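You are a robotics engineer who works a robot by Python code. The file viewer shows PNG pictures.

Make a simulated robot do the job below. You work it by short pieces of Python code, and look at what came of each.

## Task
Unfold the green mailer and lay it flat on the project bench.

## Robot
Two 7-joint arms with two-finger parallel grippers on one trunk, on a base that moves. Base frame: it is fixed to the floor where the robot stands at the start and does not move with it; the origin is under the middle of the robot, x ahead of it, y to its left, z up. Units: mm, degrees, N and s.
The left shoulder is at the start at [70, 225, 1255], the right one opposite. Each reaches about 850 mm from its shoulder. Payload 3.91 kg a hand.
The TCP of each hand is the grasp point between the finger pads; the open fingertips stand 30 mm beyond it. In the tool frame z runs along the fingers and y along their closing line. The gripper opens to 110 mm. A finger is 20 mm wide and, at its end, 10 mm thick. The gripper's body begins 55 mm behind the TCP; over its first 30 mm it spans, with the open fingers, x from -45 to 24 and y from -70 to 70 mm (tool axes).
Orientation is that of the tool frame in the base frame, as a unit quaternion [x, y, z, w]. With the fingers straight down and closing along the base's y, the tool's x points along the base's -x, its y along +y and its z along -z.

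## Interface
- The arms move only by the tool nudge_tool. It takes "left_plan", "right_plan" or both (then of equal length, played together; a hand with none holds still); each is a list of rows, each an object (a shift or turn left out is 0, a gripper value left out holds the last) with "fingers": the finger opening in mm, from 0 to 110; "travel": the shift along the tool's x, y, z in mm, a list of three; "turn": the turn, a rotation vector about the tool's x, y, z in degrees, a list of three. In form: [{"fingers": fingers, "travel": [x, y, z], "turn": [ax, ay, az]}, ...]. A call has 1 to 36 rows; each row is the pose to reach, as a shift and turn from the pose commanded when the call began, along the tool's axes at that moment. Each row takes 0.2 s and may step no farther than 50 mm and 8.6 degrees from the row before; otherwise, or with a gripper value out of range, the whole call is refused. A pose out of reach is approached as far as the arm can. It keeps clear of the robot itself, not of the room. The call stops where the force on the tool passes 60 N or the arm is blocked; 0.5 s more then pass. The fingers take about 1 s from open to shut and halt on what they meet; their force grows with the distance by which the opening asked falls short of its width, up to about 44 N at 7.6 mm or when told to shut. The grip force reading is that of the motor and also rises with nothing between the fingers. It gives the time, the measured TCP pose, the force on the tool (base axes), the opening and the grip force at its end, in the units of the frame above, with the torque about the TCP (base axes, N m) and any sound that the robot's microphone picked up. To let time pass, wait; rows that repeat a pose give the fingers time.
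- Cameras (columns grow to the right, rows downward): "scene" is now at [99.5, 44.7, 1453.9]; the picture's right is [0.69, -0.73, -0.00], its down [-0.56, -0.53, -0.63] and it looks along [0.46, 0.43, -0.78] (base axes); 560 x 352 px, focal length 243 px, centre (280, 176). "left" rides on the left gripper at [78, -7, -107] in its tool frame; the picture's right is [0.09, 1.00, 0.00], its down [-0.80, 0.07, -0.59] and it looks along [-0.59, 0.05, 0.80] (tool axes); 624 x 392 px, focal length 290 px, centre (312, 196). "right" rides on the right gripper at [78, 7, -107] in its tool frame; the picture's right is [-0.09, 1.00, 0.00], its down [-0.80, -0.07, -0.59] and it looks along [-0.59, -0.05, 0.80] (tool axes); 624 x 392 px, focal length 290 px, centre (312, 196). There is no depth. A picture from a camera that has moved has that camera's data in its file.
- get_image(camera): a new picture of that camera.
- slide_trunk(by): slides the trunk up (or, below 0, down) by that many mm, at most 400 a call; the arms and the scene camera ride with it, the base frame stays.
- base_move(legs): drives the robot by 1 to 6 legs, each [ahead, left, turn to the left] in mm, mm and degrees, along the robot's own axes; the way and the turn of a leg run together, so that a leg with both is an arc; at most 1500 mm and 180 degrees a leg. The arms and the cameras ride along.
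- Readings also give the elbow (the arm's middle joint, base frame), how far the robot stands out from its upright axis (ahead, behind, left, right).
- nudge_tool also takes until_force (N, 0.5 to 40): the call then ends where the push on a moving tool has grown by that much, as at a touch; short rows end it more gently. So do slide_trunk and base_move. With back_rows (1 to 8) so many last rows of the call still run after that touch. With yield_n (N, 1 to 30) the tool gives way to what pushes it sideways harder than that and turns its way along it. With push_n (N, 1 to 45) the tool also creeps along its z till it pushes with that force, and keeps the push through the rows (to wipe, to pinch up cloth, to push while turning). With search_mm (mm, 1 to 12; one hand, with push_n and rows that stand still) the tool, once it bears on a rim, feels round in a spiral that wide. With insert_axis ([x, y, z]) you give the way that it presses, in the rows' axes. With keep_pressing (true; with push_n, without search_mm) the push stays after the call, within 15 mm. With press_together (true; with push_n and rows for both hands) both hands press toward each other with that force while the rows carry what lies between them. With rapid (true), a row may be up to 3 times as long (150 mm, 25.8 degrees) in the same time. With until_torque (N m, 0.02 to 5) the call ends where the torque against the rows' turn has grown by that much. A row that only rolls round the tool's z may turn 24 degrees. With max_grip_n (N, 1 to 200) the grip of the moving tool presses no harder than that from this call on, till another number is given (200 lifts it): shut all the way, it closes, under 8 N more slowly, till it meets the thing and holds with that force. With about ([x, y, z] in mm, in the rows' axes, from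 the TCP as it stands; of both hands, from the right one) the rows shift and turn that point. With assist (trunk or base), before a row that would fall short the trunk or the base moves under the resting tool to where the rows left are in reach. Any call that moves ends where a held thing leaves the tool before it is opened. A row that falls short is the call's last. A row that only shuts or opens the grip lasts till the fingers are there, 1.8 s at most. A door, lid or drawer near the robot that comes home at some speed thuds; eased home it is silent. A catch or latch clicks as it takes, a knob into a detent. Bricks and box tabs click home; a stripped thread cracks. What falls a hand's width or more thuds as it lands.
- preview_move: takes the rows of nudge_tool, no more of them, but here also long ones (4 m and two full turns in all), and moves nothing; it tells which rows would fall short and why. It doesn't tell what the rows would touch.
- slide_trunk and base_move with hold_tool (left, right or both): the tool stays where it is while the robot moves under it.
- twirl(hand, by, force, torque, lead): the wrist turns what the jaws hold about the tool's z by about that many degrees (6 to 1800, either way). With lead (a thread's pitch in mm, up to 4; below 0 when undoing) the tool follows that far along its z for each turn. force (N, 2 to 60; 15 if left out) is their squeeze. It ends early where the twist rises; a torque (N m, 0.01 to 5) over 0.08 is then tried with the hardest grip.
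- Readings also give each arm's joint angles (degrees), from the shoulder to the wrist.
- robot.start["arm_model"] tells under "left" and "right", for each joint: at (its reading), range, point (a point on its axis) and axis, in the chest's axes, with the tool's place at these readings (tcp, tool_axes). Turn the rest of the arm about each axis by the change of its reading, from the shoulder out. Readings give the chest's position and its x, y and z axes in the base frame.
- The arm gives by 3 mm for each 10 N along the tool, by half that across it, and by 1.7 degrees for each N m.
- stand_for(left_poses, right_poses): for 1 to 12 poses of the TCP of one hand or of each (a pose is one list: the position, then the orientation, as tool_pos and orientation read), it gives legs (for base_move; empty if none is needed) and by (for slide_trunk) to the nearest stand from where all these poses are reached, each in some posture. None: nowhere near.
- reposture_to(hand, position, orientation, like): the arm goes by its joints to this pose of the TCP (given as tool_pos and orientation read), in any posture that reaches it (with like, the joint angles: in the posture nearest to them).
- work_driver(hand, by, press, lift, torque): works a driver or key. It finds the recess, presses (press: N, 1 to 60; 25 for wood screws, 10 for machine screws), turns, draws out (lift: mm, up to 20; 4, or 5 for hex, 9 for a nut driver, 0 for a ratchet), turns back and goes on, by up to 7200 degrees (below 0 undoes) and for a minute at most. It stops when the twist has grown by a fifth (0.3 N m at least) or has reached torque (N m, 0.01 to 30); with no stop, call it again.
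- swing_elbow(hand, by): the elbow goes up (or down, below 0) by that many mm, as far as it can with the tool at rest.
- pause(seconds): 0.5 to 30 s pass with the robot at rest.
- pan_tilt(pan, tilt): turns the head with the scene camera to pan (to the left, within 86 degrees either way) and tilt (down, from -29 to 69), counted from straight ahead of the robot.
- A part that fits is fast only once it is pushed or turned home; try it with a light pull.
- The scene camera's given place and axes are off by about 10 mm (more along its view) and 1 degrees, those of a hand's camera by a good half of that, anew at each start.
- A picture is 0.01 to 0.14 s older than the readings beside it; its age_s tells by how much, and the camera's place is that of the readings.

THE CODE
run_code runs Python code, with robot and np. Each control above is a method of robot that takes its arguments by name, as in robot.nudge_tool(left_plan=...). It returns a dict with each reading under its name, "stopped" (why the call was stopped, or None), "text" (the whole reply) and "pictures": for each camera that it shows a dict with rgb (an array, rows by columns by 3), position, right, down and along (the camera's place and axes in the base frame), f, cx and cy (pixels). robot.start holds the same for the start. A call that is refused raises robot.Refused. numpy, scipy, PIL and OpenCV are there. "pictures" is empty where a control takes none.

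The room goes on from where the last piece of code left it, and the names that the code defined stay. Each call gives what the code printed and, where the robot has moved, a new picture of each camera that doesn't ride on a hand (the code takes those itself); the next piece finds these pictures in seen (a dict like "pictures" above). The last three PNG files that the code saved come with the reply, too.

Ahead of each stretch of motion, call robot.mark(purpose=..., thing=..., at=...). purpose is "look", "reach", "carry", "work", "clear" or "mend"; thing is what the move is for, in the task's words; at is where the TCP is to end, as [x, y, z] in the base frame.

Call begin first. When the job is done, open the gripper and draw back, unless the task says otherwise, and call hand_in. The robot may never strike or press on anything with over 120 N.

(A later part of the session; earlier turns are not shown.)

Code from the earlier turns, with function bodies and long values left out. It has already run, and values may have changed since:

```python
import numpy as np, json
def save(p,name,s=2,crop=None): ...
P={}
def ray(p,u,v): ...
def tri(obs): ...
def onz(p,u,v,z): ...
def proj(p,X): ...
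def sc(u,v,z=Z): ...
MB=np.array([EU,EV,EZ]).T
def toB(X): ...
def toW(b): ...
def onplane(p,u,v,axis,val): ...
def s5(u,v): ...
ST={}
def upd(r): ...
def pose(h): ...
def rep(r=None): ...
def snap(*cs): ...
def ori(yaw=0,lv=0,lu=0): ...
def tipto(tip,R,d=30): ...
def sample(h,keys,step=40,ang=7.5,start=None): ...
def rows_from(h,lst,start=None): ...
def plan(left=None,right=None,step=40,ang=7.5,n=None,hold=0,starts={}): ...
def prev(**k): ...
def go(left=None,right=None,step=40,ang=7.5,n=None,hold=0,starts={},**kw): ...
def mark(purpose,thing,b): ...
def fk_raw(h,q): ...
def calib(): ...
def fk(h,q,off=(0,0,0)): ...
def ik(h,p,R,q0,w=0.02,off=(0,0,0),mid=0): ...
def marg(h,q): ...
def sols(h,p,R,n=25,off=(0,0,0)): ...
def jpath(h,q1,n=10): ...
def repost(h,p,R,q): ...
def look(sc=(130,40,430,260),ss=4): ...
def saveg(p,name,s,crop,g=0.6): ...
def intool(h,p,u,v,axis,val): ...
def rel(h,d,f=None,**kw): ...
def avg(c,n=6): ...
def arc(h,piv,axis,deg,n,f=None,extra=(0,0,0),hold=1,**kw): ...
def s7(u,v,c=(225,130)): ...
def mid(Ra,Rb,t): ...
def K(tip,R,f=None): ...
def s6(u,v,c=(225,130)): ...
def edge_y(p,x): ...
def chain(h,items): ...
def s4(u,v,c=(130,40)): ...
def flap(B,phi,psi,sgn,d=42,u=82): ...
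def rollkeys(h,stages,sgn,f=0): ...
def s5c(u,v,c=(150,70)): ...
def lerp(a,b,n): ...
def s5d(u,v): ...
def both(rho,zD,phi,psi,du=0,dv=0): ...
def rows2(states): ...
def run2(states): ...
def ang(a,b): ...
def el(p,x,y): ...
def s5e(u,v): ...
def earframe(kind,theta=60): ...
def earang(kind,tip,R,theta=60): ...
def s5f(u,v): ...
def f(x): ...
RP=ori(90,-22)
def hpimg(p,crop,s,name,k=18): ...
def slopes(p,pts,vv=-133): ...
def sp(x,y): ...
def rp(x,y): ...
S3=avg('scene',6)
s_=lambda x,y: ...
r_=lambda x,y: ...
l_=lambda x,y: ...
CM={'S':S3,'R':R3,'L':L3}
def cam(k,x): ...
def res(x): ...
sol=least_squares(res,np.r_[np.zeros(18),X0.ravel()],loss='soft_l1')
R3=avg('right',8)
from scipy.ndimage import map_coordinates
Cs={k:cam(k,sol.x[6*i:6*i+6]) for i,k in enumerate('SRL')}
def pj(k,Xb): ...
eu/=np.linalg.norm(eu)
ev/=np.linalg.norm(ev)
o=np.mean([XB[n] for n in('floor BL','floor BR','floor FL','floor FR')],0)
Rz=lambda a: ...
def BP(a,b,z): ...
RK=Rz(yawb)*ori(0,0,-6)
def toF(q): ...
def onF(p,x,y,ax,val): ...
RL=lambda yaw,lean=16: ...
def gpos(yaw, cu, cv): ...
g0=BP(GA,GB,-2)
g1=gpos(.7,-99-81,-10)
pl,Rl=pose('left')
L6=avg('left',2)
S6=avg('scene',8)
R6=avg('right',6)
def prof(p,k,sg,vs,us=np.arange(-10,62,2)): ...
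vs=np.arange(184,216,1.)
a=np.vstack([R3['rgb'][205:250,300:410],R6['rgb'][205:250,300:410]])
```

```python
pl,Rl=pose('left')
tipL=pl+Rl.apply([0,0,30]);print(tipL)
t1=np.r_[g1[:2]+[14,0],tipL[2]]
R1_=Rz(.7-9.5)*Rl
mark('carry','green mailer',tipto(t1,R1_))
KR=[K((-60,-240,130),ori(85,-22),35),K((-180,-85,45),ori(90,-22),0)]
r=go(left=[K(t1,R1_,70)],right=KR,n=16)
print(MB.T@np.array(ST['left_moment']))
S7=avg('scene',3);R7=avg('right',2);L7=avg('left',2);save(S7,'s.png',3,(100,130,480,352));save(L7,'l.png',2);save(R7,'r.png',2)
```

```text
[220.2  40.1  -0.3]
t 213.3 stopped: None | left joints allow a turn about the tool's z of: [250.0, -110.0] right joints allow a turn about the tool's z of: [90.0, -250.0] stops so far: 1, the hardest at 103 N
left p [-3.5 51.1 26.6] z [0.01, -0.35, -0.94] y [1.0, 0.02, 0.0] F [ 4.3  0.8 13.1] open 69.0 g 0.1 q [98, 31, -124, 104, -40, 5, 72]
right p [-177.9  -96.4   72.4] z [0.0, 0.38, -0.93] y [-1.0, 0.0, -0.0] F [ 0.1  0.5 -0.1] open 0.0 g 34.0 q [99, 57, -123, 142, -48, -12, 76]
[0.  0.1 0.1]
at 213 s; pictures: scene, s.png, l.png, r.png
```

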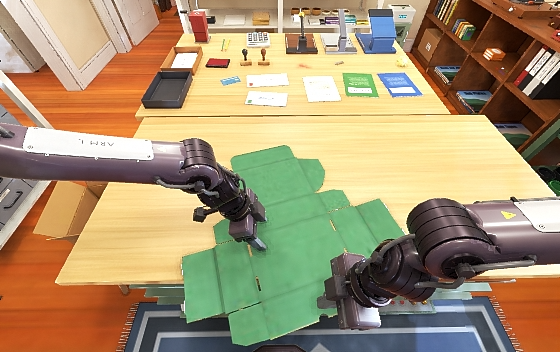

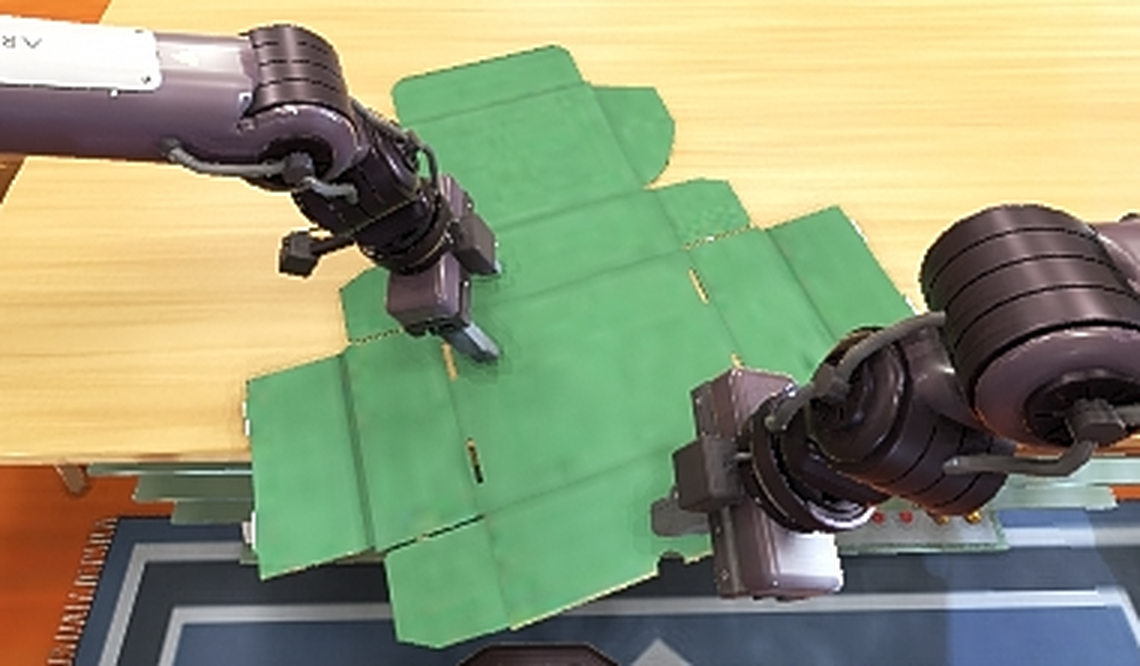

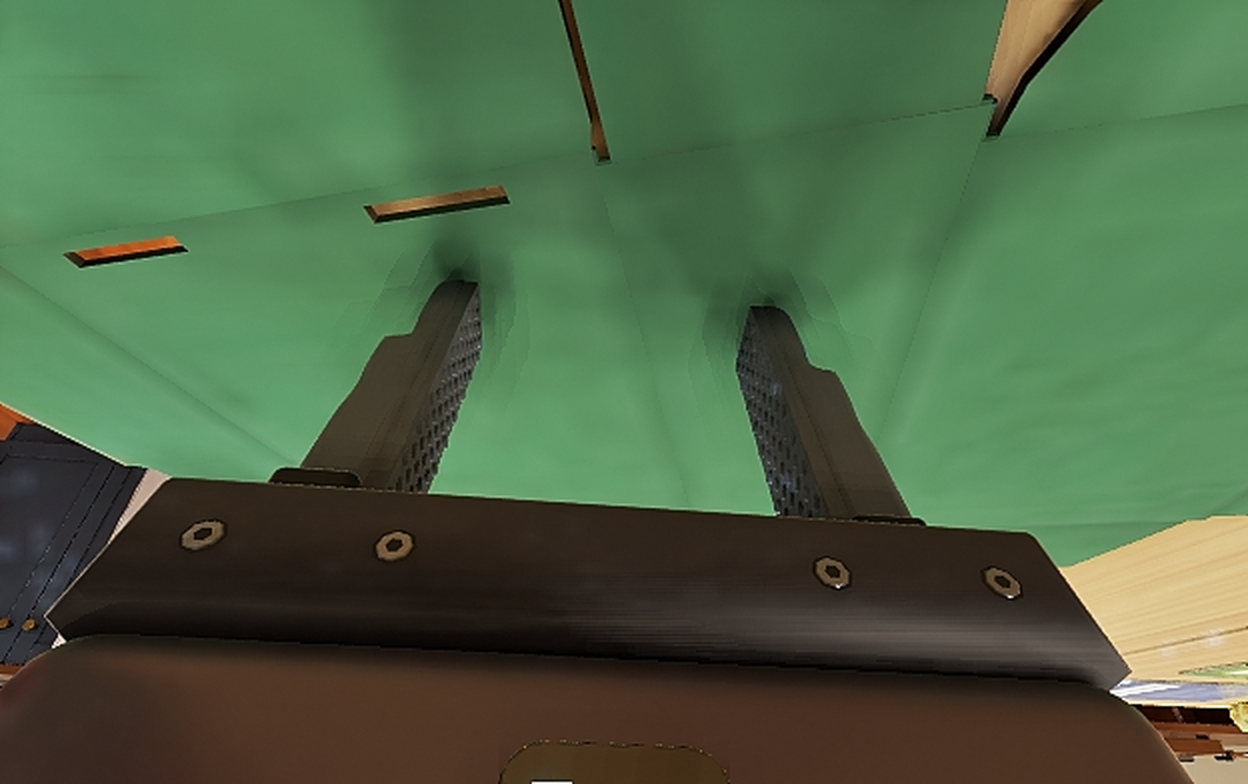

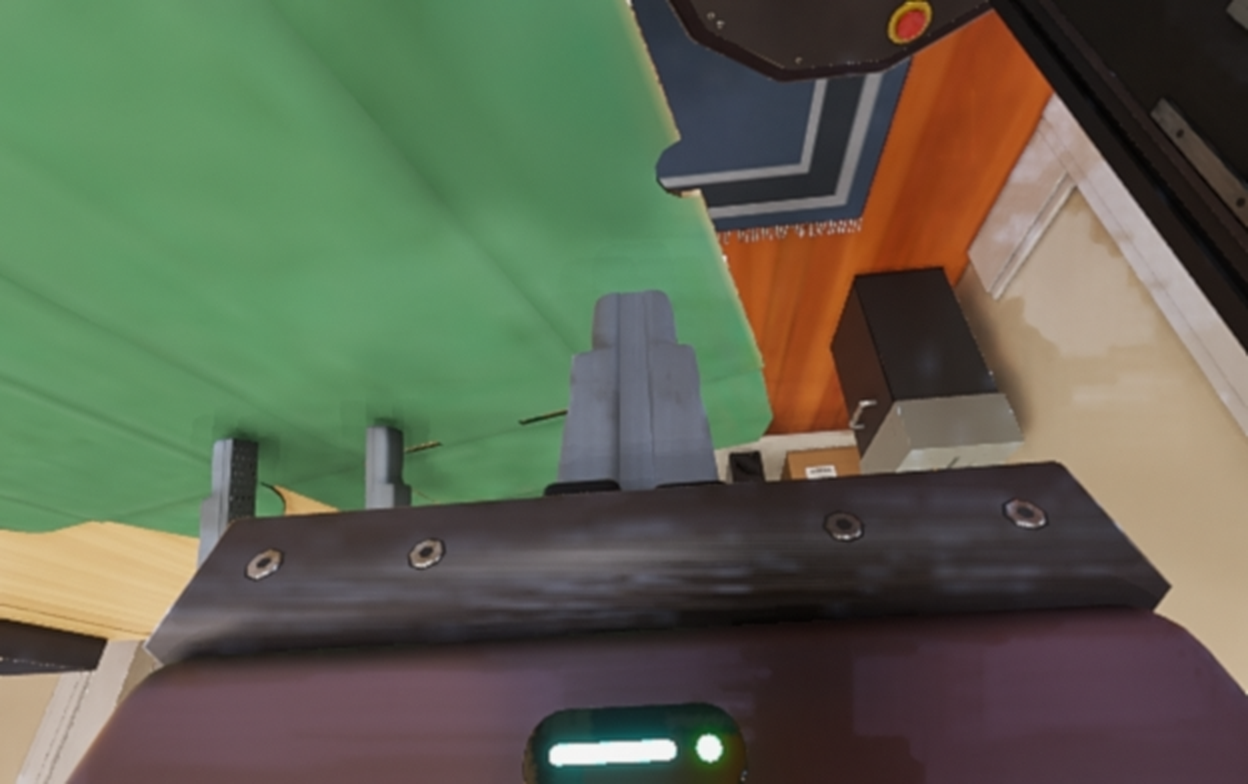

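```python
def lp(x,y,z=-3.3): return onplane(L7,x/2,y/2,2,z)
A={'slotLB b':(lp(506,194),(59,114)),'slotLB f':(lp(370,214),(26,114)),'gapBL':(lp(601,161),(81.5,117.6)),'lidhingeL':(lp(992,138),(154.5,111)),'slotLF b':(lp(182,243),(-25,114)),'slotLF f':(lp(72,260),(-58,114))}
def fit2(A):
    Q=np.array([v[0][:2] for v in A.values()]);Pm=np.array([v[1] for v in A.values()],float)
    q,p_=Q-Q.mean(0),Pm-Pm.mean(0);th=np.arctan2((p_[:,0]*q[:,1]-p_[:,1]*q[:,0]).sum(),(p_*q).sum())
    Rm=np.array([[np.cos(th),-np.sin(th)],[np.sin(th),np.cos(th)]]);c=Q.mean(0)-Rm@Pm.mean(0)
    print('yaw %.1f centre'%np.degrees(th),c.round(1),'res',np.abs(Pm@Rm.T+c-Q).max().round(1));return np.degrees(th),c
yw,c0=fit2(A)
def Sp(x,y,z=-3.3,p=None):
    CM['S']=p or S7;c,M,f,cx,cy=cam('S',sol.x[:6]);d=M.T@np.array([(x-.5-cx)/f,(y-.5-cy)/f,1]);ob=toB(c);db=MB.T@d;return ob+db*(z-ob[2])/db[2]
s3=lambda x,y:Sp(100+x/3,130+y/3)
yw2,c2=fit2({'FL':(s3(482,517),(-81,118.6)),'BR':(s3(683,247),(81,-117.6)),'BL':(s3(441,325),(81,117.6)),'dustR':(s3(654,88),(278,-174)),'lidR':(s3(645,189),(154,-111))})
def BQ(a,b,z): return np.r_[c0+Rz(yw).apply([a,b,0])[:2],z]
for ab in [(-81,118),(-81,-118),(81,118),(81,-118),(-68,95),(154,60),(154,0),(-152,165),(370,-111)]: print(ab,BQ(*ab,0).round(0))
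```

```text
yaw 16.8 centre [-54.9 -48. ] res 1.7
yaw 17.9 centre [-53.8 -50.5] res 4.3
(-81, 118) [-167.   42.    0.]
(-81, -118) [ -98. -184.    0.]
(81, 118) [-11.  88.   0.]
(81, -118) [  57. -138.    0.]
(-68, 95) [-147.   23.    0.]
(154, 60) [75. 54.  0.]
(154, 0) [93. -3.  0.]
(-152, 165) [-248.   66.    0.]
(370, -111) [331. -47.   0.]
at 213 s; pictures: none, as the robot has not moved
```

```python
pl,Rl=pose('left');RL2=ori(-90,20)
hl=BQ(163,50,0);print(hl)
KL=[(pl+[0,0,20],Rl,66),K(hl+[-25,0,22],RL2,10),K(hl+[0,0,14],RL2,0)]
KR=[K((-165,-20,40),RP,0),K((-153,26,24),RP,0)]
prev(left=KL+[K(hl+[0,0,-6],RL2,0)],right=KR+[K((-153,26,-14),RP,0)],n=12)
calib();chain('right',[((-153,26,24),RP),((-153,26,-14),RP)])
```

```text
[86.7 47.   0. ]
every row is in reach
right (-153, 26, 24) [  85   30 -108  127  -53  -17   89] 0.0 wrist [-131.3  -83.7  294.4] elbow [-104.3 -359.   365.5]
right (-153, 26, -14) [  75   31 -105  122  -53  -22   81] 0.0 wrist [-125.2  -86.7  252.7] elbow [-116.7 -364.4  318.9]
at 213 s; pictures: scene
```

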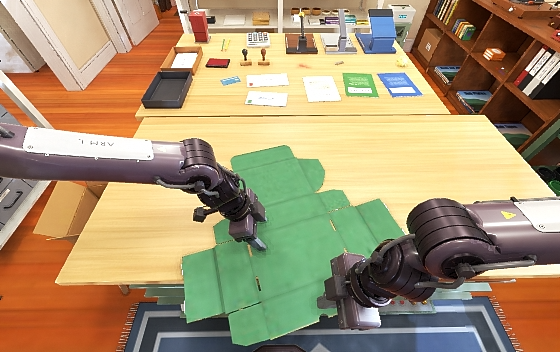

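```python
mark('reach','lid of the green mailer',K(hl,RL2)[0])
KL=[(pl+[3,0,26],Rl,62),K(hl+[-30,0,32],RL2,5),K(hl+[0,0,22],RL2,0),K(hl+[0,0,-0.5],RL2,0)]
KR=[K((-165,-20,42),RP,0),K((-153,26,26),RP,0)]
r=go(left=KL,right=KR,n=11)
S8=avg('scene',3);R8=avg('right',2);L8=avg('left',3);save(S8,'s.png',3,(100,130,480,352));save(L8,'l.png',2);save(R8,'r.png',2)
```

```text
t 216.1 stopped: None | left joints allow a turn about the tool's z of: [250.0, -130.0] right joints allow a turn about the tool's z of: [80.0, -280.0] stops so far: 1, the hardest at 103 N
left p [81.6 58.6 27.9] z [-0.01, -0.34, -0.94] y [1.0, -0.01, -0.01] F [-3.2  2.  13.1] open 0.0 g 33.6 q [97, 23, -125, 84, -41, 19, 65]
right p [-154.6   15.8   53.4] z [0.0, 0.37, -0.93] y [-1.0, 0.0, -0.0] F [ 0.6 -0.7  0. ] open 0.0 g 34.1 q [93, 27, -115, 128, -47, -14, 93]
at 216 s; pictures: scene, s.png, l.png, r.png
```

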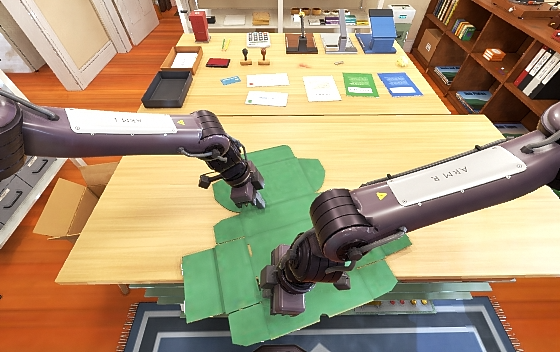

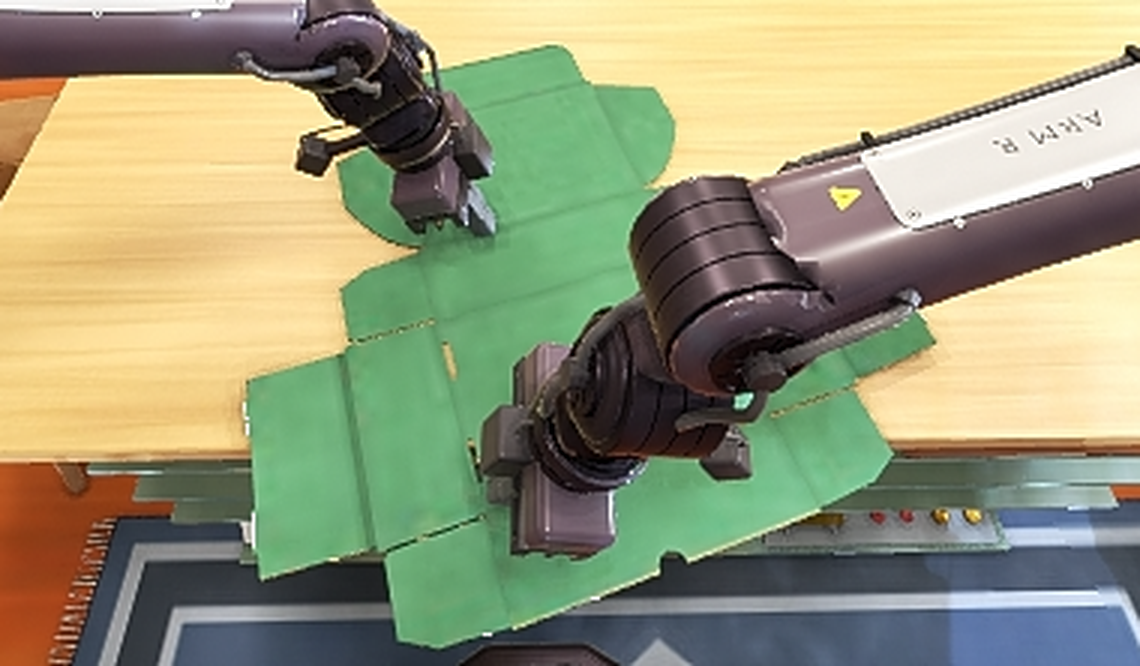

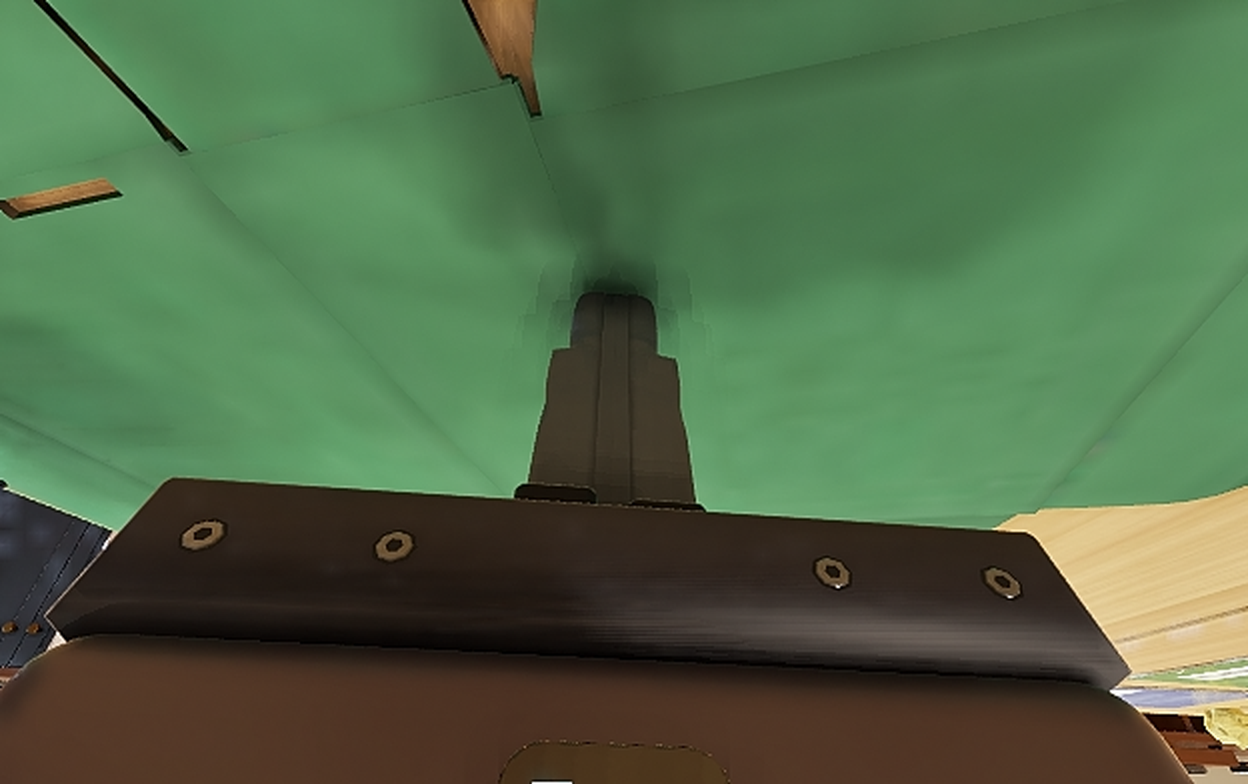

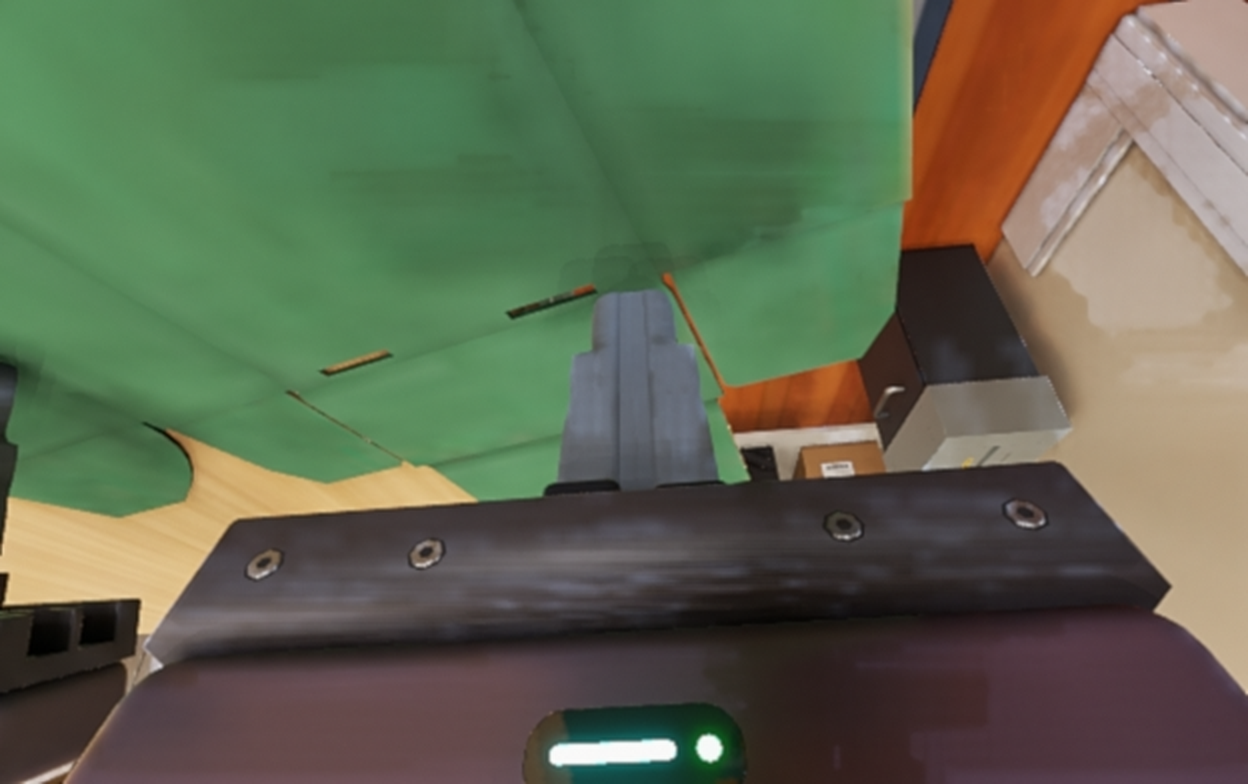

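```python
k=K((-153,26,-9.5),RP,0)
mark('work','floor panel of the green mailer',k[0]+[0,0,5])
r=go(right=[K((-153,26,4),RP,0),k],n=6)
S9=avg('scene',3);R9=avg('right',2);L9=avg('left',3);save(S9,'s.png',3,(100,130,480,352));save(L9,'l.png',2);save(R9,'r.png',2)
```

```text
t 217.6 stopped: None | right joints allow a turn about the tool's z of: [90.0, -270.0] stops so far: 1, the hardest at 103 N
left p [82.2 57.3 27.5] z [-0.01, -0.34, -0.94] y [1.0, -0.01, -0.0] F [-2.9  3.7 14.1] open 0.0 g 33.7 q [97, 23, -125, 84, -41, 19, 65]
right p [-152.7   14.2   25.5] z [0.0, 0.38, -0.93] y [-1.0, 0.0, -0.0] F [-1.4 -4.4 19.4] open 0.0 g 33.6 q [89, 27, -118, 124, -44, -17, 88]
at 218 s; pictures: scene, s.png, l.png, r.png
```

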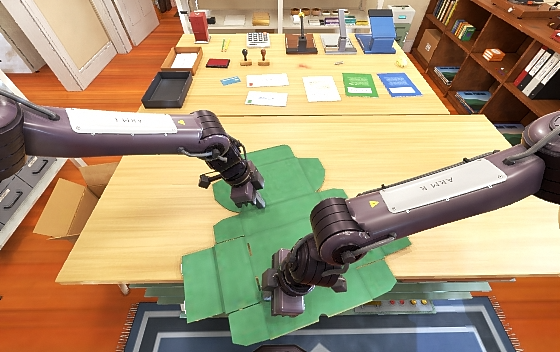

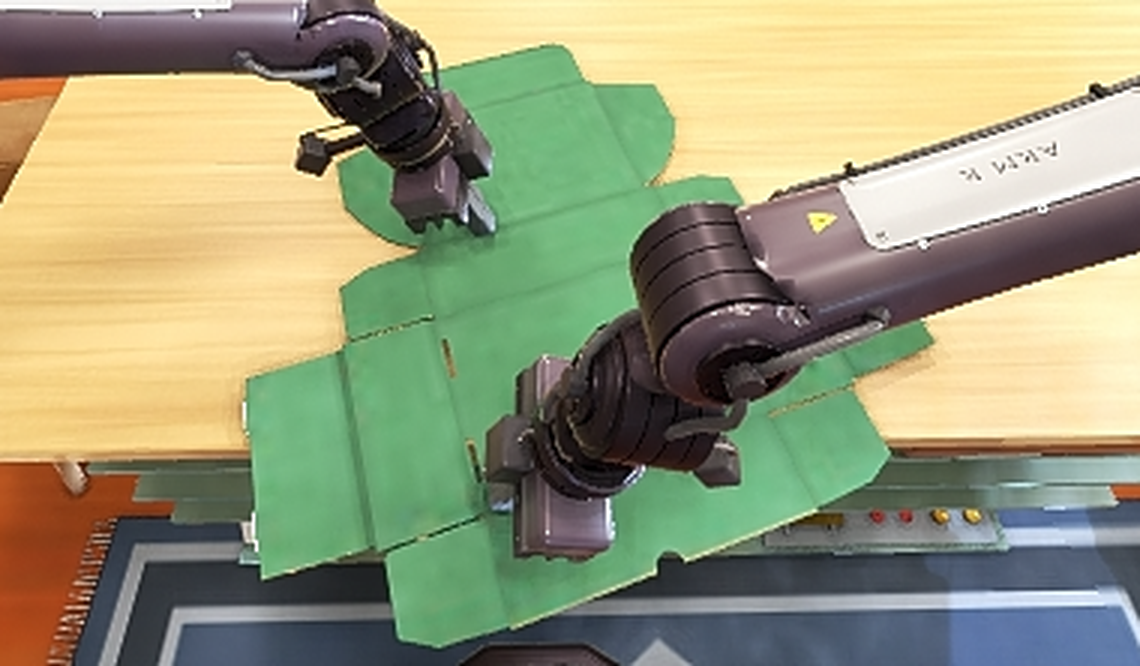

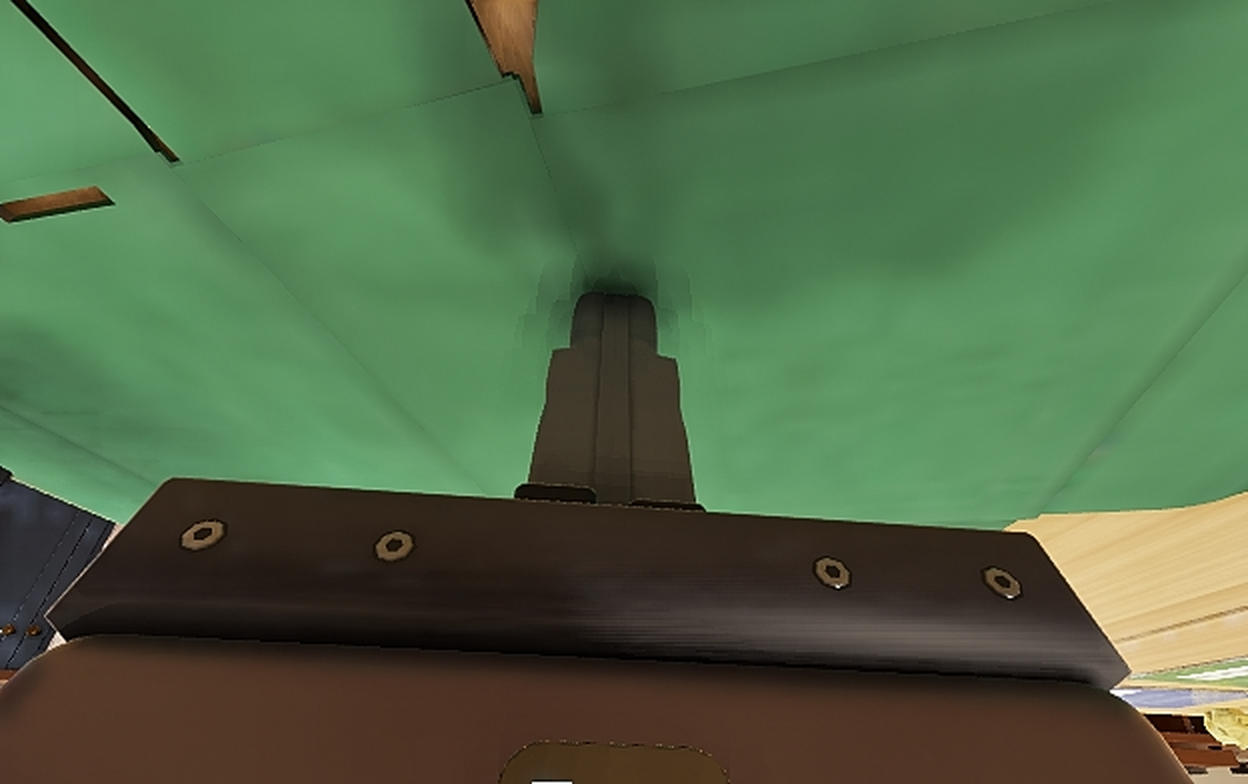

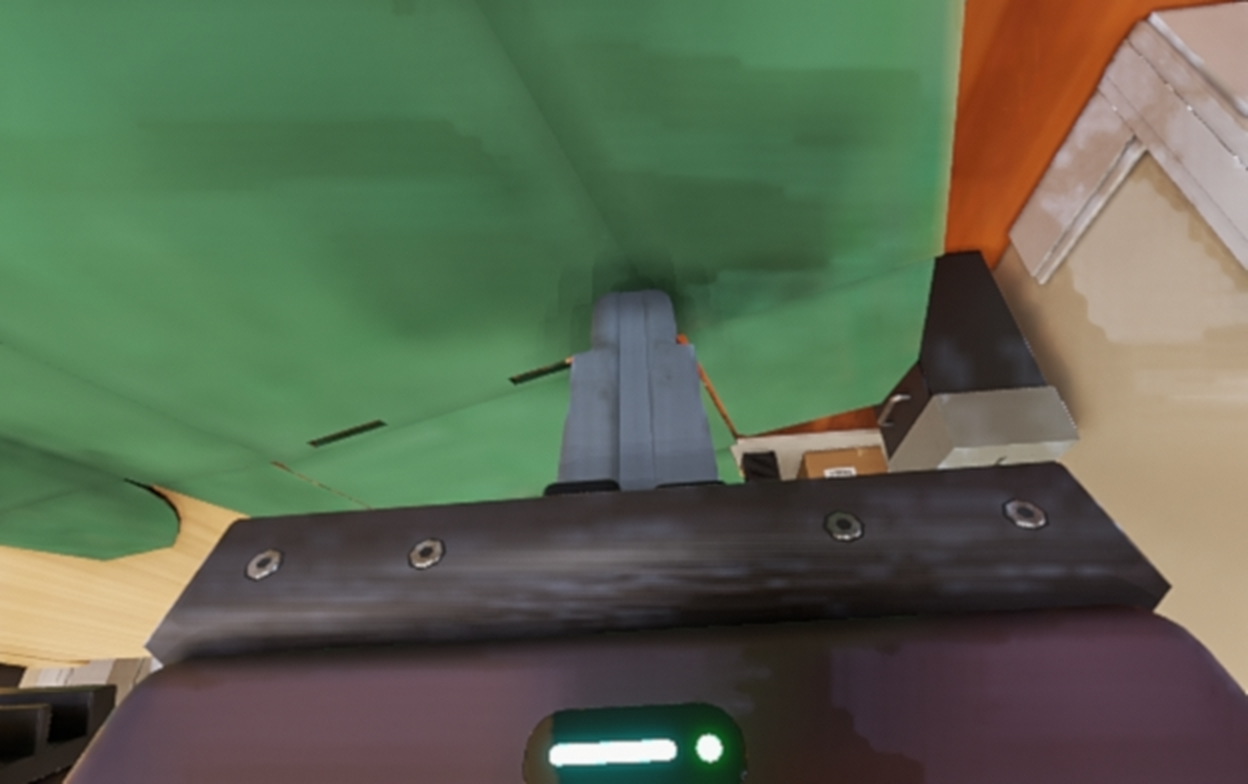

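```python
g8=onplane(L8,185/2,152/2,2,-3.3);h8=onplane(L8,537/2,117/2,2,-3.3);print(g8,h8)
def hgt(p,x,y,ref):
    zs=np.arange(-8,40,.1);d=[np.linalg.norm(onplane(p,x/2,y/2,2,z)[:2]-ref[:2]) for z in zs];i=np.argmin(d);return round(zs[i]+3.3,1),round(d[i],1)
def bend(p,gx,gy,hx,hy):
    a=hgt(p,gx,gy,g8);b=hgt(p,hx,hy,h8);th=np.degrees(a[0]/104);w=np.degrees(np.arcsin((a[0]-b[0])/73));print('crease up',a,'hinge up',b,'floor',round(th,1),'wall',round(w,1),'total',round(th*.96+w,1))
bend(L9,174,163,538,113)
```

```text
[-10.6  89.6  -3.3] [ 62.6 104.   -3.3]
crease up (np.float64(5.6), np.float64(0.6)) hinge up (np.float64(1.8), np.float64(0.1)) floor 3.1 wall 3.0 total 5.9
at 218 s; pictures: none, as the robot has not moved
```

```python
r=rel('right',(0,0,-5),n=3)
R9=avg('right',2);L9=avg('left',3);save(L9,'l.png',2);save(R9,'r.png',2)
```

```text
t 218.4 stopped: None | right joints allow a turn about the tool's z of: [90.0, -270.0] stops so far: 1, the hardest at 103 N
left p [80.5 57.9 28.5] z [-0.01, -0.34, -0.94] y [1.0, -0.01, -0.0] F [-4.8  2.6 15.2] open 0.0 g 34.0 q [97, 23, -125, 84, -41, 20, 65]
right p [-152.7   14.2   23.7] z [0.01, 0.38, -0.92] y [-1.0, 0.0, -0.01] F [-1.5 -3.4 28.8] open 0.0 g 34.4 q [89, 27, -118, 124, -43, -17, 87]
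at 218 s; pictures: scene, l.png, r.png
```

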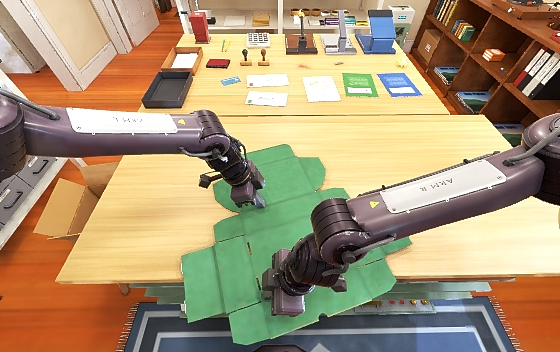

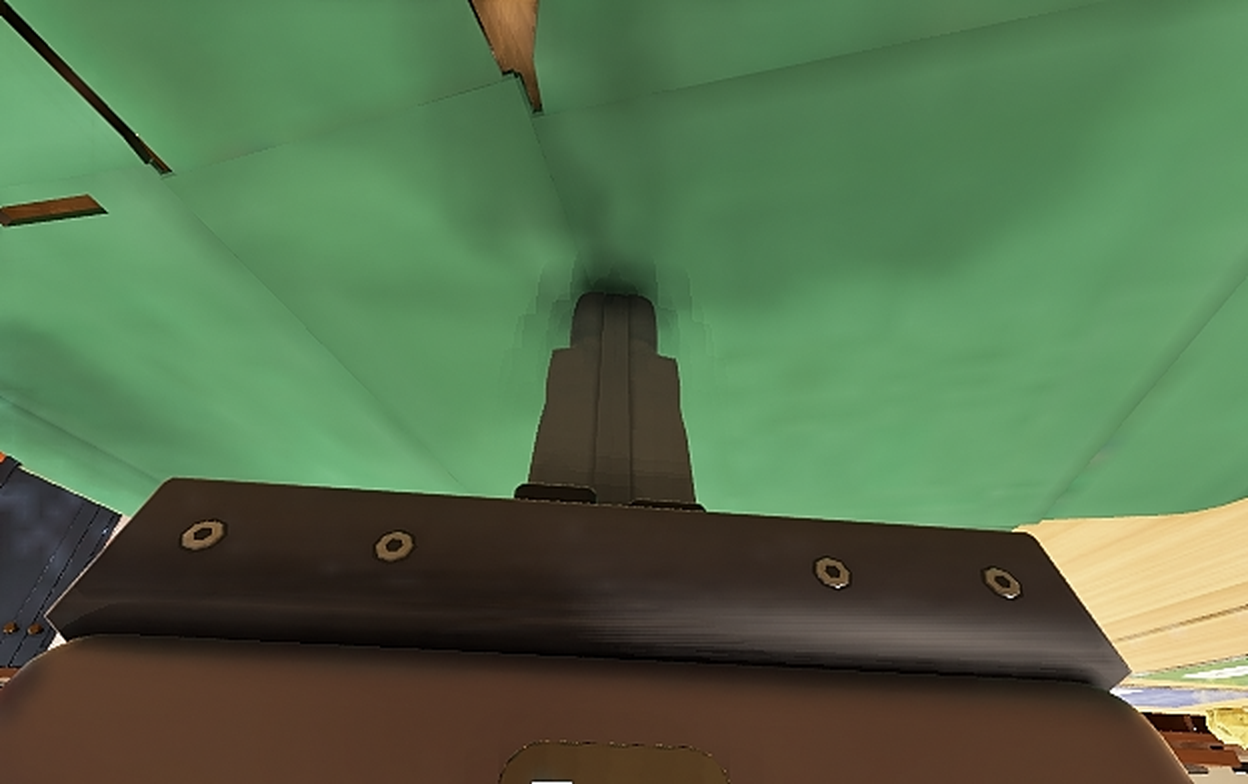

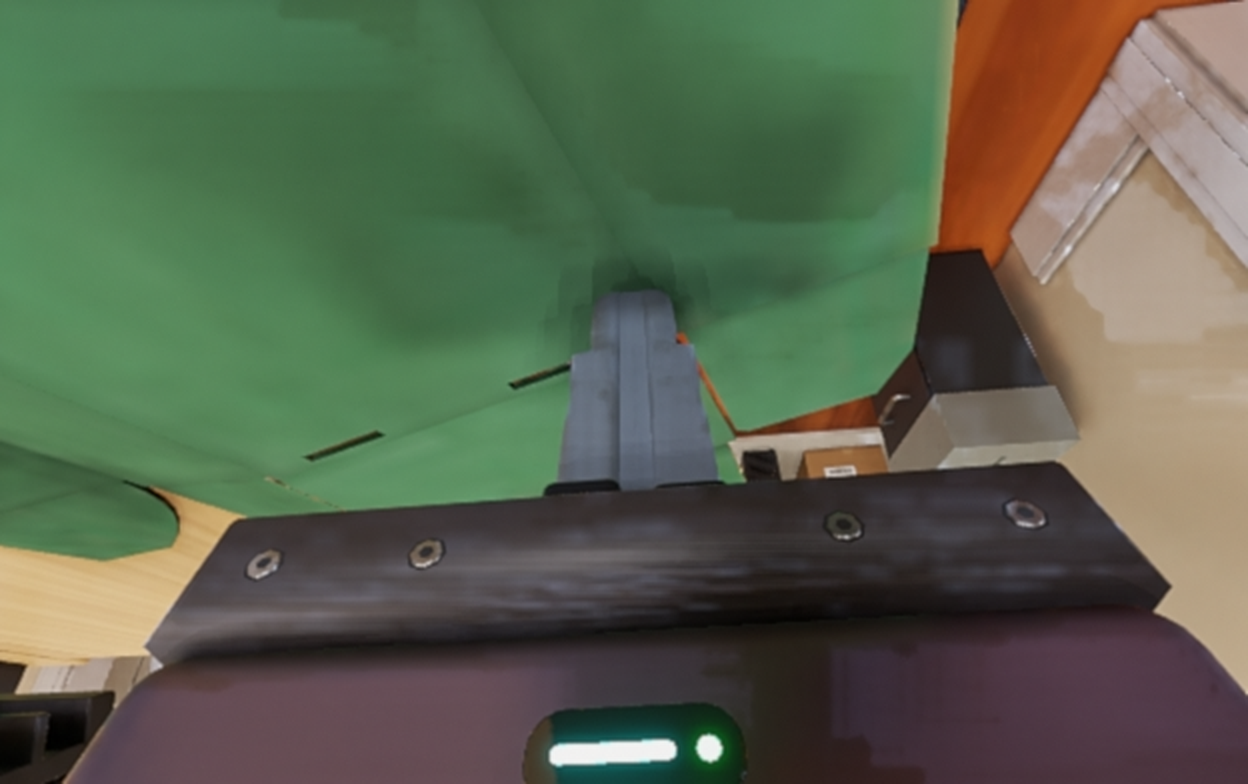

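```python
bend(L9,167,174,538,112)
# slopes of the left side creases of floor and back wall, both in the vertical plane through them
def slope_line(p,pts,ref,yaw):
    n=Rz(yaw).apply([0,1,0]);t=Rz(yaw).apply([1,0,0]);out=[]
    for x,y in pts:
        oo,d=ray(p,x/2,y/2);a=toB(oo);dd=MB.T@d;q=a+dd*((ref-a)@n)/(dd@n);out.append([(q-ref)@t,q[2]])
    out=np.array(out);return np.degrees(np.arctan(np.polyfit(out[:,0],out[:,1],1)[0])).round(1)
hpimg(L8,(0,0,320,130),4,'h.png');hpimg(L9,(0,0,320,130),4,'h2.png')
```

```text
crease up (np.float64(10.6), np.float64(0.1)) hinge up (np.float64(3.3), np.float64(1.5)) floor 5.8 wall 5.7 total 11.3
at 218 s; pictures: h.png, h2.png
```

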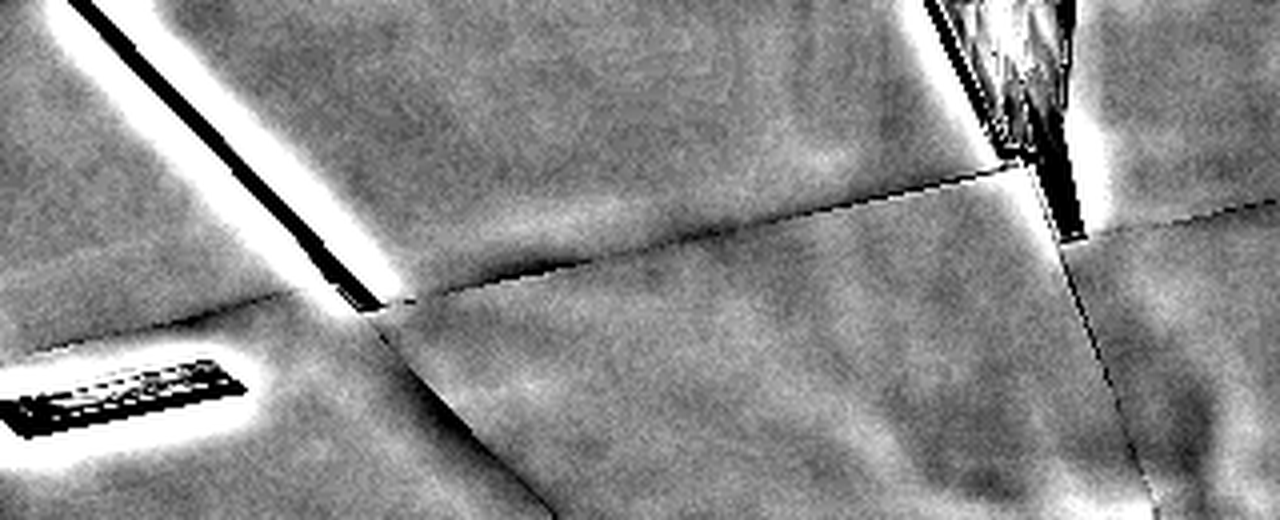

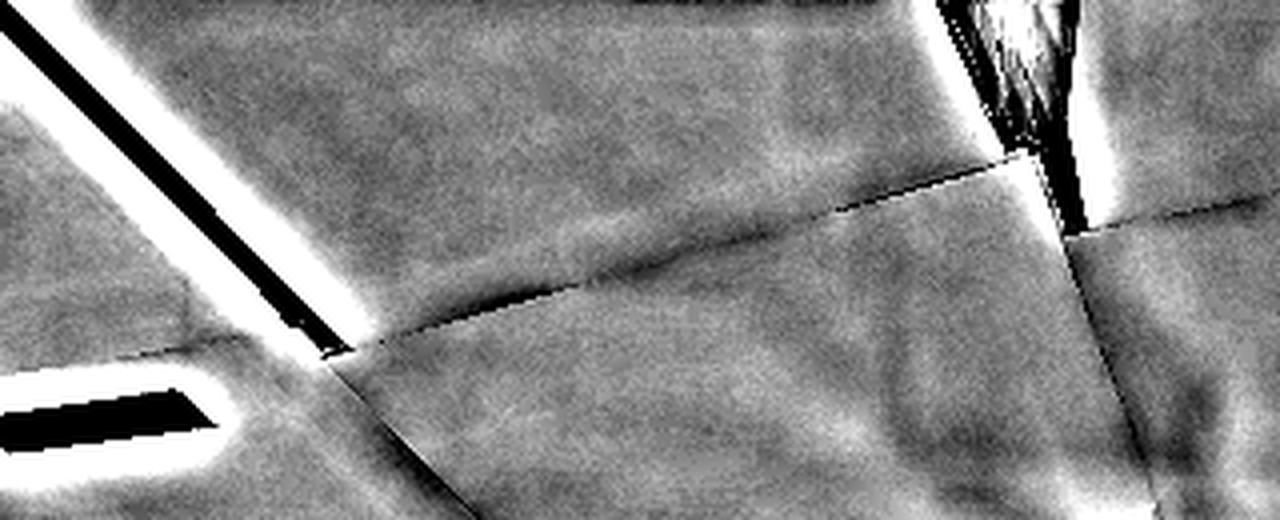

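```python
hf=lambda pts:[(x/2,y/2) for x,y in pts]
for nm,p_,f_,w_ in[('before',L8,[(30,352),(290,292)],[(450,292),(1010,167)]),('now',L9,[(120,358),(245,337)],[(410,331),(1015,160)])]:
    a=slope_line(p_,hf(f_),g8,16.8);b=slope_line(p_,hf(w_),g8,16.8);print(nm,a,b,b-a)
```

```text
before -0.8 -0.8 0.0
now 4.1 -7.0 -11.1
at 218 s; pictures: none, as the robot has not moved
```

```python
pr,Rr=pose('right')
tr=BQ(10,-70,0);print(tr)
mark('reach','floor panel of the green mailer',K(tr,RP)[0])
r=go(right=[(pr+[0,0,18],Rr,0)],n=3)
r=go(right=[K((-140,12,22),RP,0),K(tr+[-18,18,24],RP,0),K(tr+[0,0,8],RP,0),K(tr+[0,0,-6],RP,0)],step=24)
S10=avg('scene',3);R10=avg('right',2);L10=avg('left',3);save(S10,'s.png',3,(100,130,480,352));save(L10,'l.png',2);save(R10,'r.png',2)
```

```text
[ -25.1 -112.1    0. ]
t 219.5 stopped: None | right joints allow a turn about the tool's z of: [90.0, -280.0] stops so far: 1, the hardest at 103 N
left p [83.6 57.2 28. ] z [-0.01, -0.34, -0.94] y [1.0, -0.01, -0.01] F [-2.7  0.6 12.2] open 0.0 g 33.8 q [97, 23, -125, 84, -41, 19, 65]
right p [-152.6   14.3   31.1] z [0.0, 0.37, -0.93] y [-1.0, 0.0, -0.0] F [ 0.   0.4 -0.7] open 0.0 g 34.1 q [90, 27, -118, 125, -44, -16, 89]
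t 221.9 stopped: stopped in row 9 (right hand): the force on the tool passed its limit at 98 N (the readings are from after the stop); the commanded pose is now the measured one | right joints allow a turn about the tool's z of: [120.0, -240.0] stops so far: 2, the hardest at 103 N stopped in row 9 (right hand): the force on the tool passed its limit at 98 N (the readings are from after the stop); the commanded pose is now the measured one
left p [83.9 56.7 28. ] z [-0.01, -0.34, -0.94] y [1.0, -0.01, -0.01] F [-0.8  0.8  3.2] open 0.0 g 33.7 q [97, 23, -125, 84, -41, 19, 65]
right p [ -25.6 -122.6   28.4] z [-0.01, 0.38, -0.92] y [-1.0, -0.0, 0.01] F [1.5 0.3 1.1] open 0.6 g 0.2 q [97, 48, -123, 111, -43, 6, 61]
at 222 s; hardest force stop 98 N; pictures: scene, s.png, l.png, r.png
```

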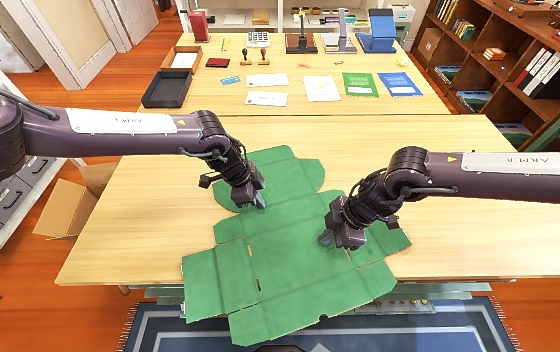

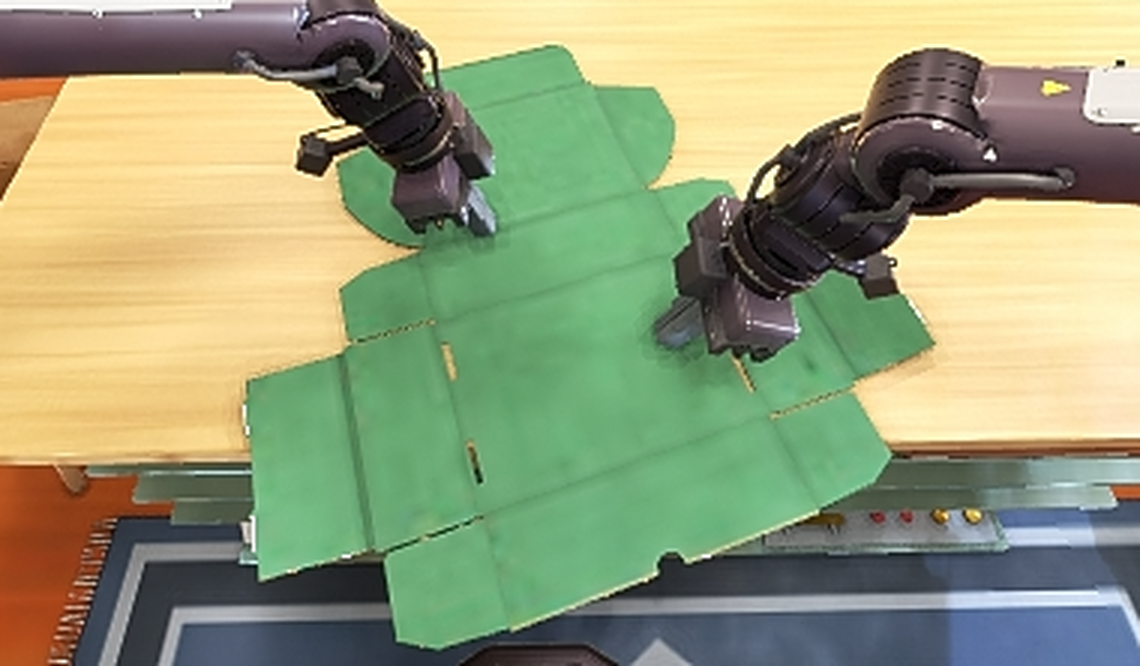

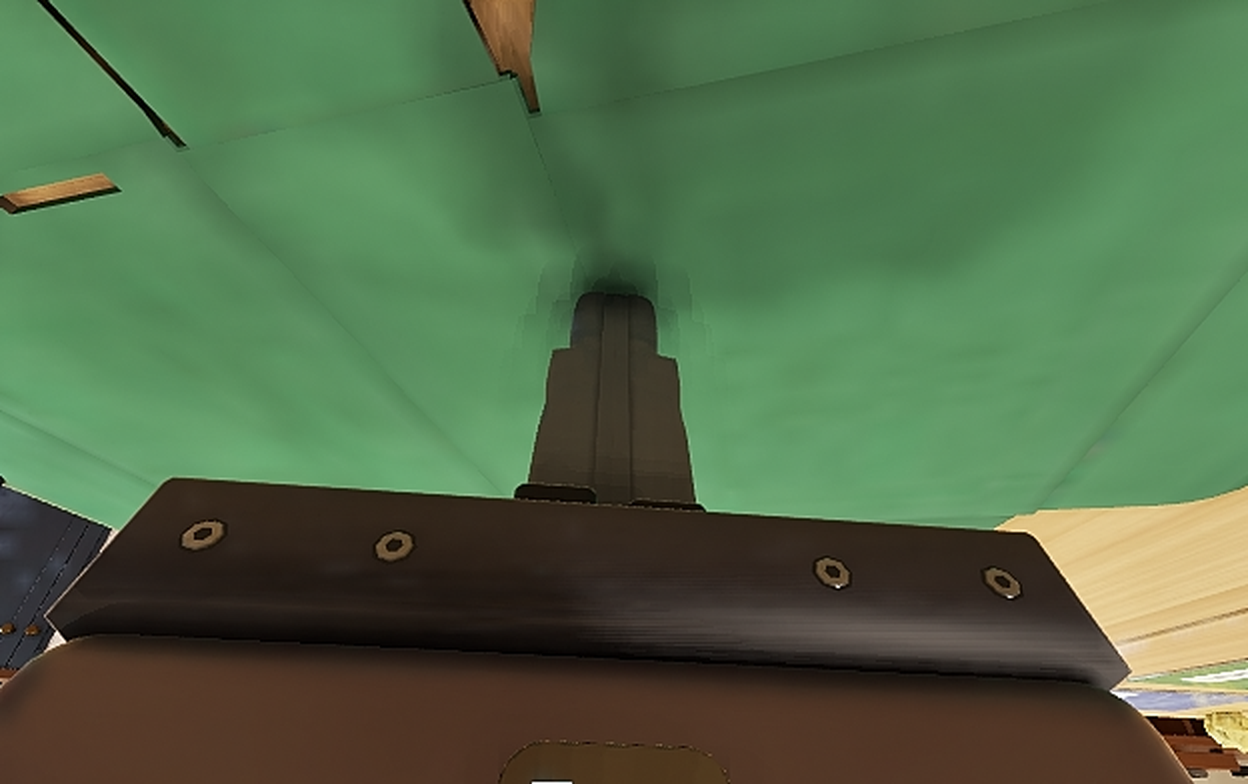

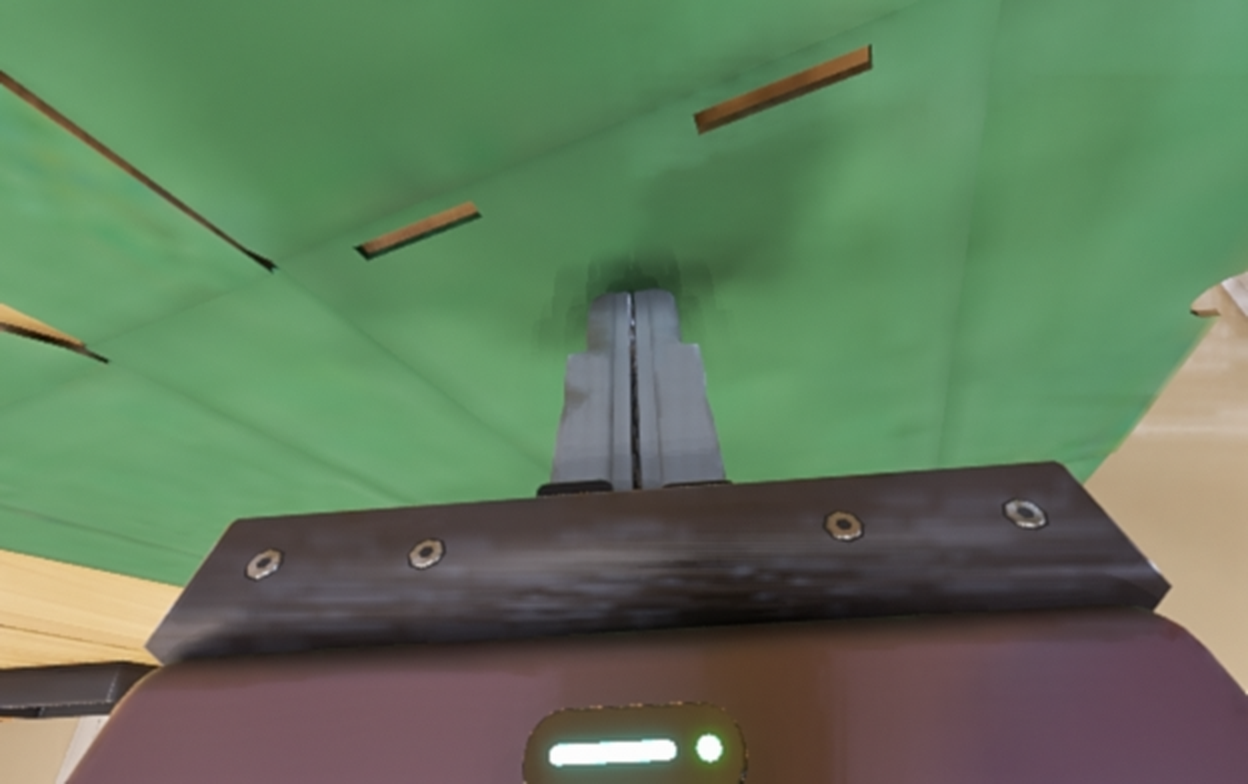

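```python
pl,Rl=pose('left');pr,Rr=pose('right')
mark('carry','green mailer',pl+[148,18,0])
r=go(left=[(pl+[0,0,-4],Rl,0)],right=[(pr+[0,0,-5],Rr,0)],n=2)
pl,Rl=pose('left');pr,Rr=pose('right')
tl=pl+Rl.apply([0,0,30]);trr=pr+Rr.apply([0,0,30])
loc=lambda t:Rz(-yw).apply(np.r_[t[:2]-c0,0])
al,ar=loc(tl),loc(trr);print(al,ar)
cF=np.array([74,5.]);yF=2
def at(s,a,z): return np.r_[c0+(cF-c0)*s+Rz(yw+(yF-yw)*s).apply(a)[:2],z]
print(at(1,al,0),at(1,ar,0))
r=go(left=[K(at(s,al,tl[2]),Rl,0) for s in(.25,.5)],right=[K(at(s,ar,trr[2]),Rr,0) for s in(.25,.5)],n=8)
S10=avg('scene',3);R10=avg('right',2);L10=avg('left',3);save(S10,'s.png',3,(100,110,480,352));save(L10,'l.png',1.5);save(R10,'r.png',1.5)
```

```text
t 222.5 stopped: None | left joints allow a turn about the tool's z of: [250.0, -130.0] right joints allow a turn about the tool's z of: [120.0, -240.0] stops so far: 2, the hardest at 103 N
left p [83.6 56.8 27.8] z [-0.01, -0.34, -0.94] y [1.0, -0.01, -0.0] F [2.1 0.2 7.9] open 0.0 g 34.1 q [97, 23, -125, 84, -40, 19, 65]
right p [ -25.7 -122.6   28.1] z [-0.0, 0.38, -0.92] y [-1.0, -0.0, 0.0] F [-0.9 -2.9 13.3] open 0.3 g 0.1 q [97, 48, -123, 111, -42, 6, 60]
[159.8  50.5   0. ] [  9.7 -68.9   0. ]
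[231.9  61.1   0. ] [ 86.1 -63.5   0. ]
t 224.4 stopped: None | left joints allow a turn about the tool's z of: [250.0, -150.0] right joints allow a turn about the tool's z of: [120.0, -240.0] stops so far: 2, the hardest at 103 N
left p [157.   65.   27.8] z [-0.01, -0.34, -0.94] y [1.0, -0.01, -0.01] F [-6.   1.4 10.5] open 0.0 g 33.7 q [94, 14, -126, 60, -42, 32, 58]
right p [ 28.3 -98.7  27.5] z [-0.01, 0.38, -0.92] y [-1.0, -0.01, 0.01] F [-3.6 -5.2 17. ] open 0.3 g 0.0 q [94, 39, -120, 98, -44, 12, 60]
at 224 s; pictures: scene, s.png, l.png, r.png
```

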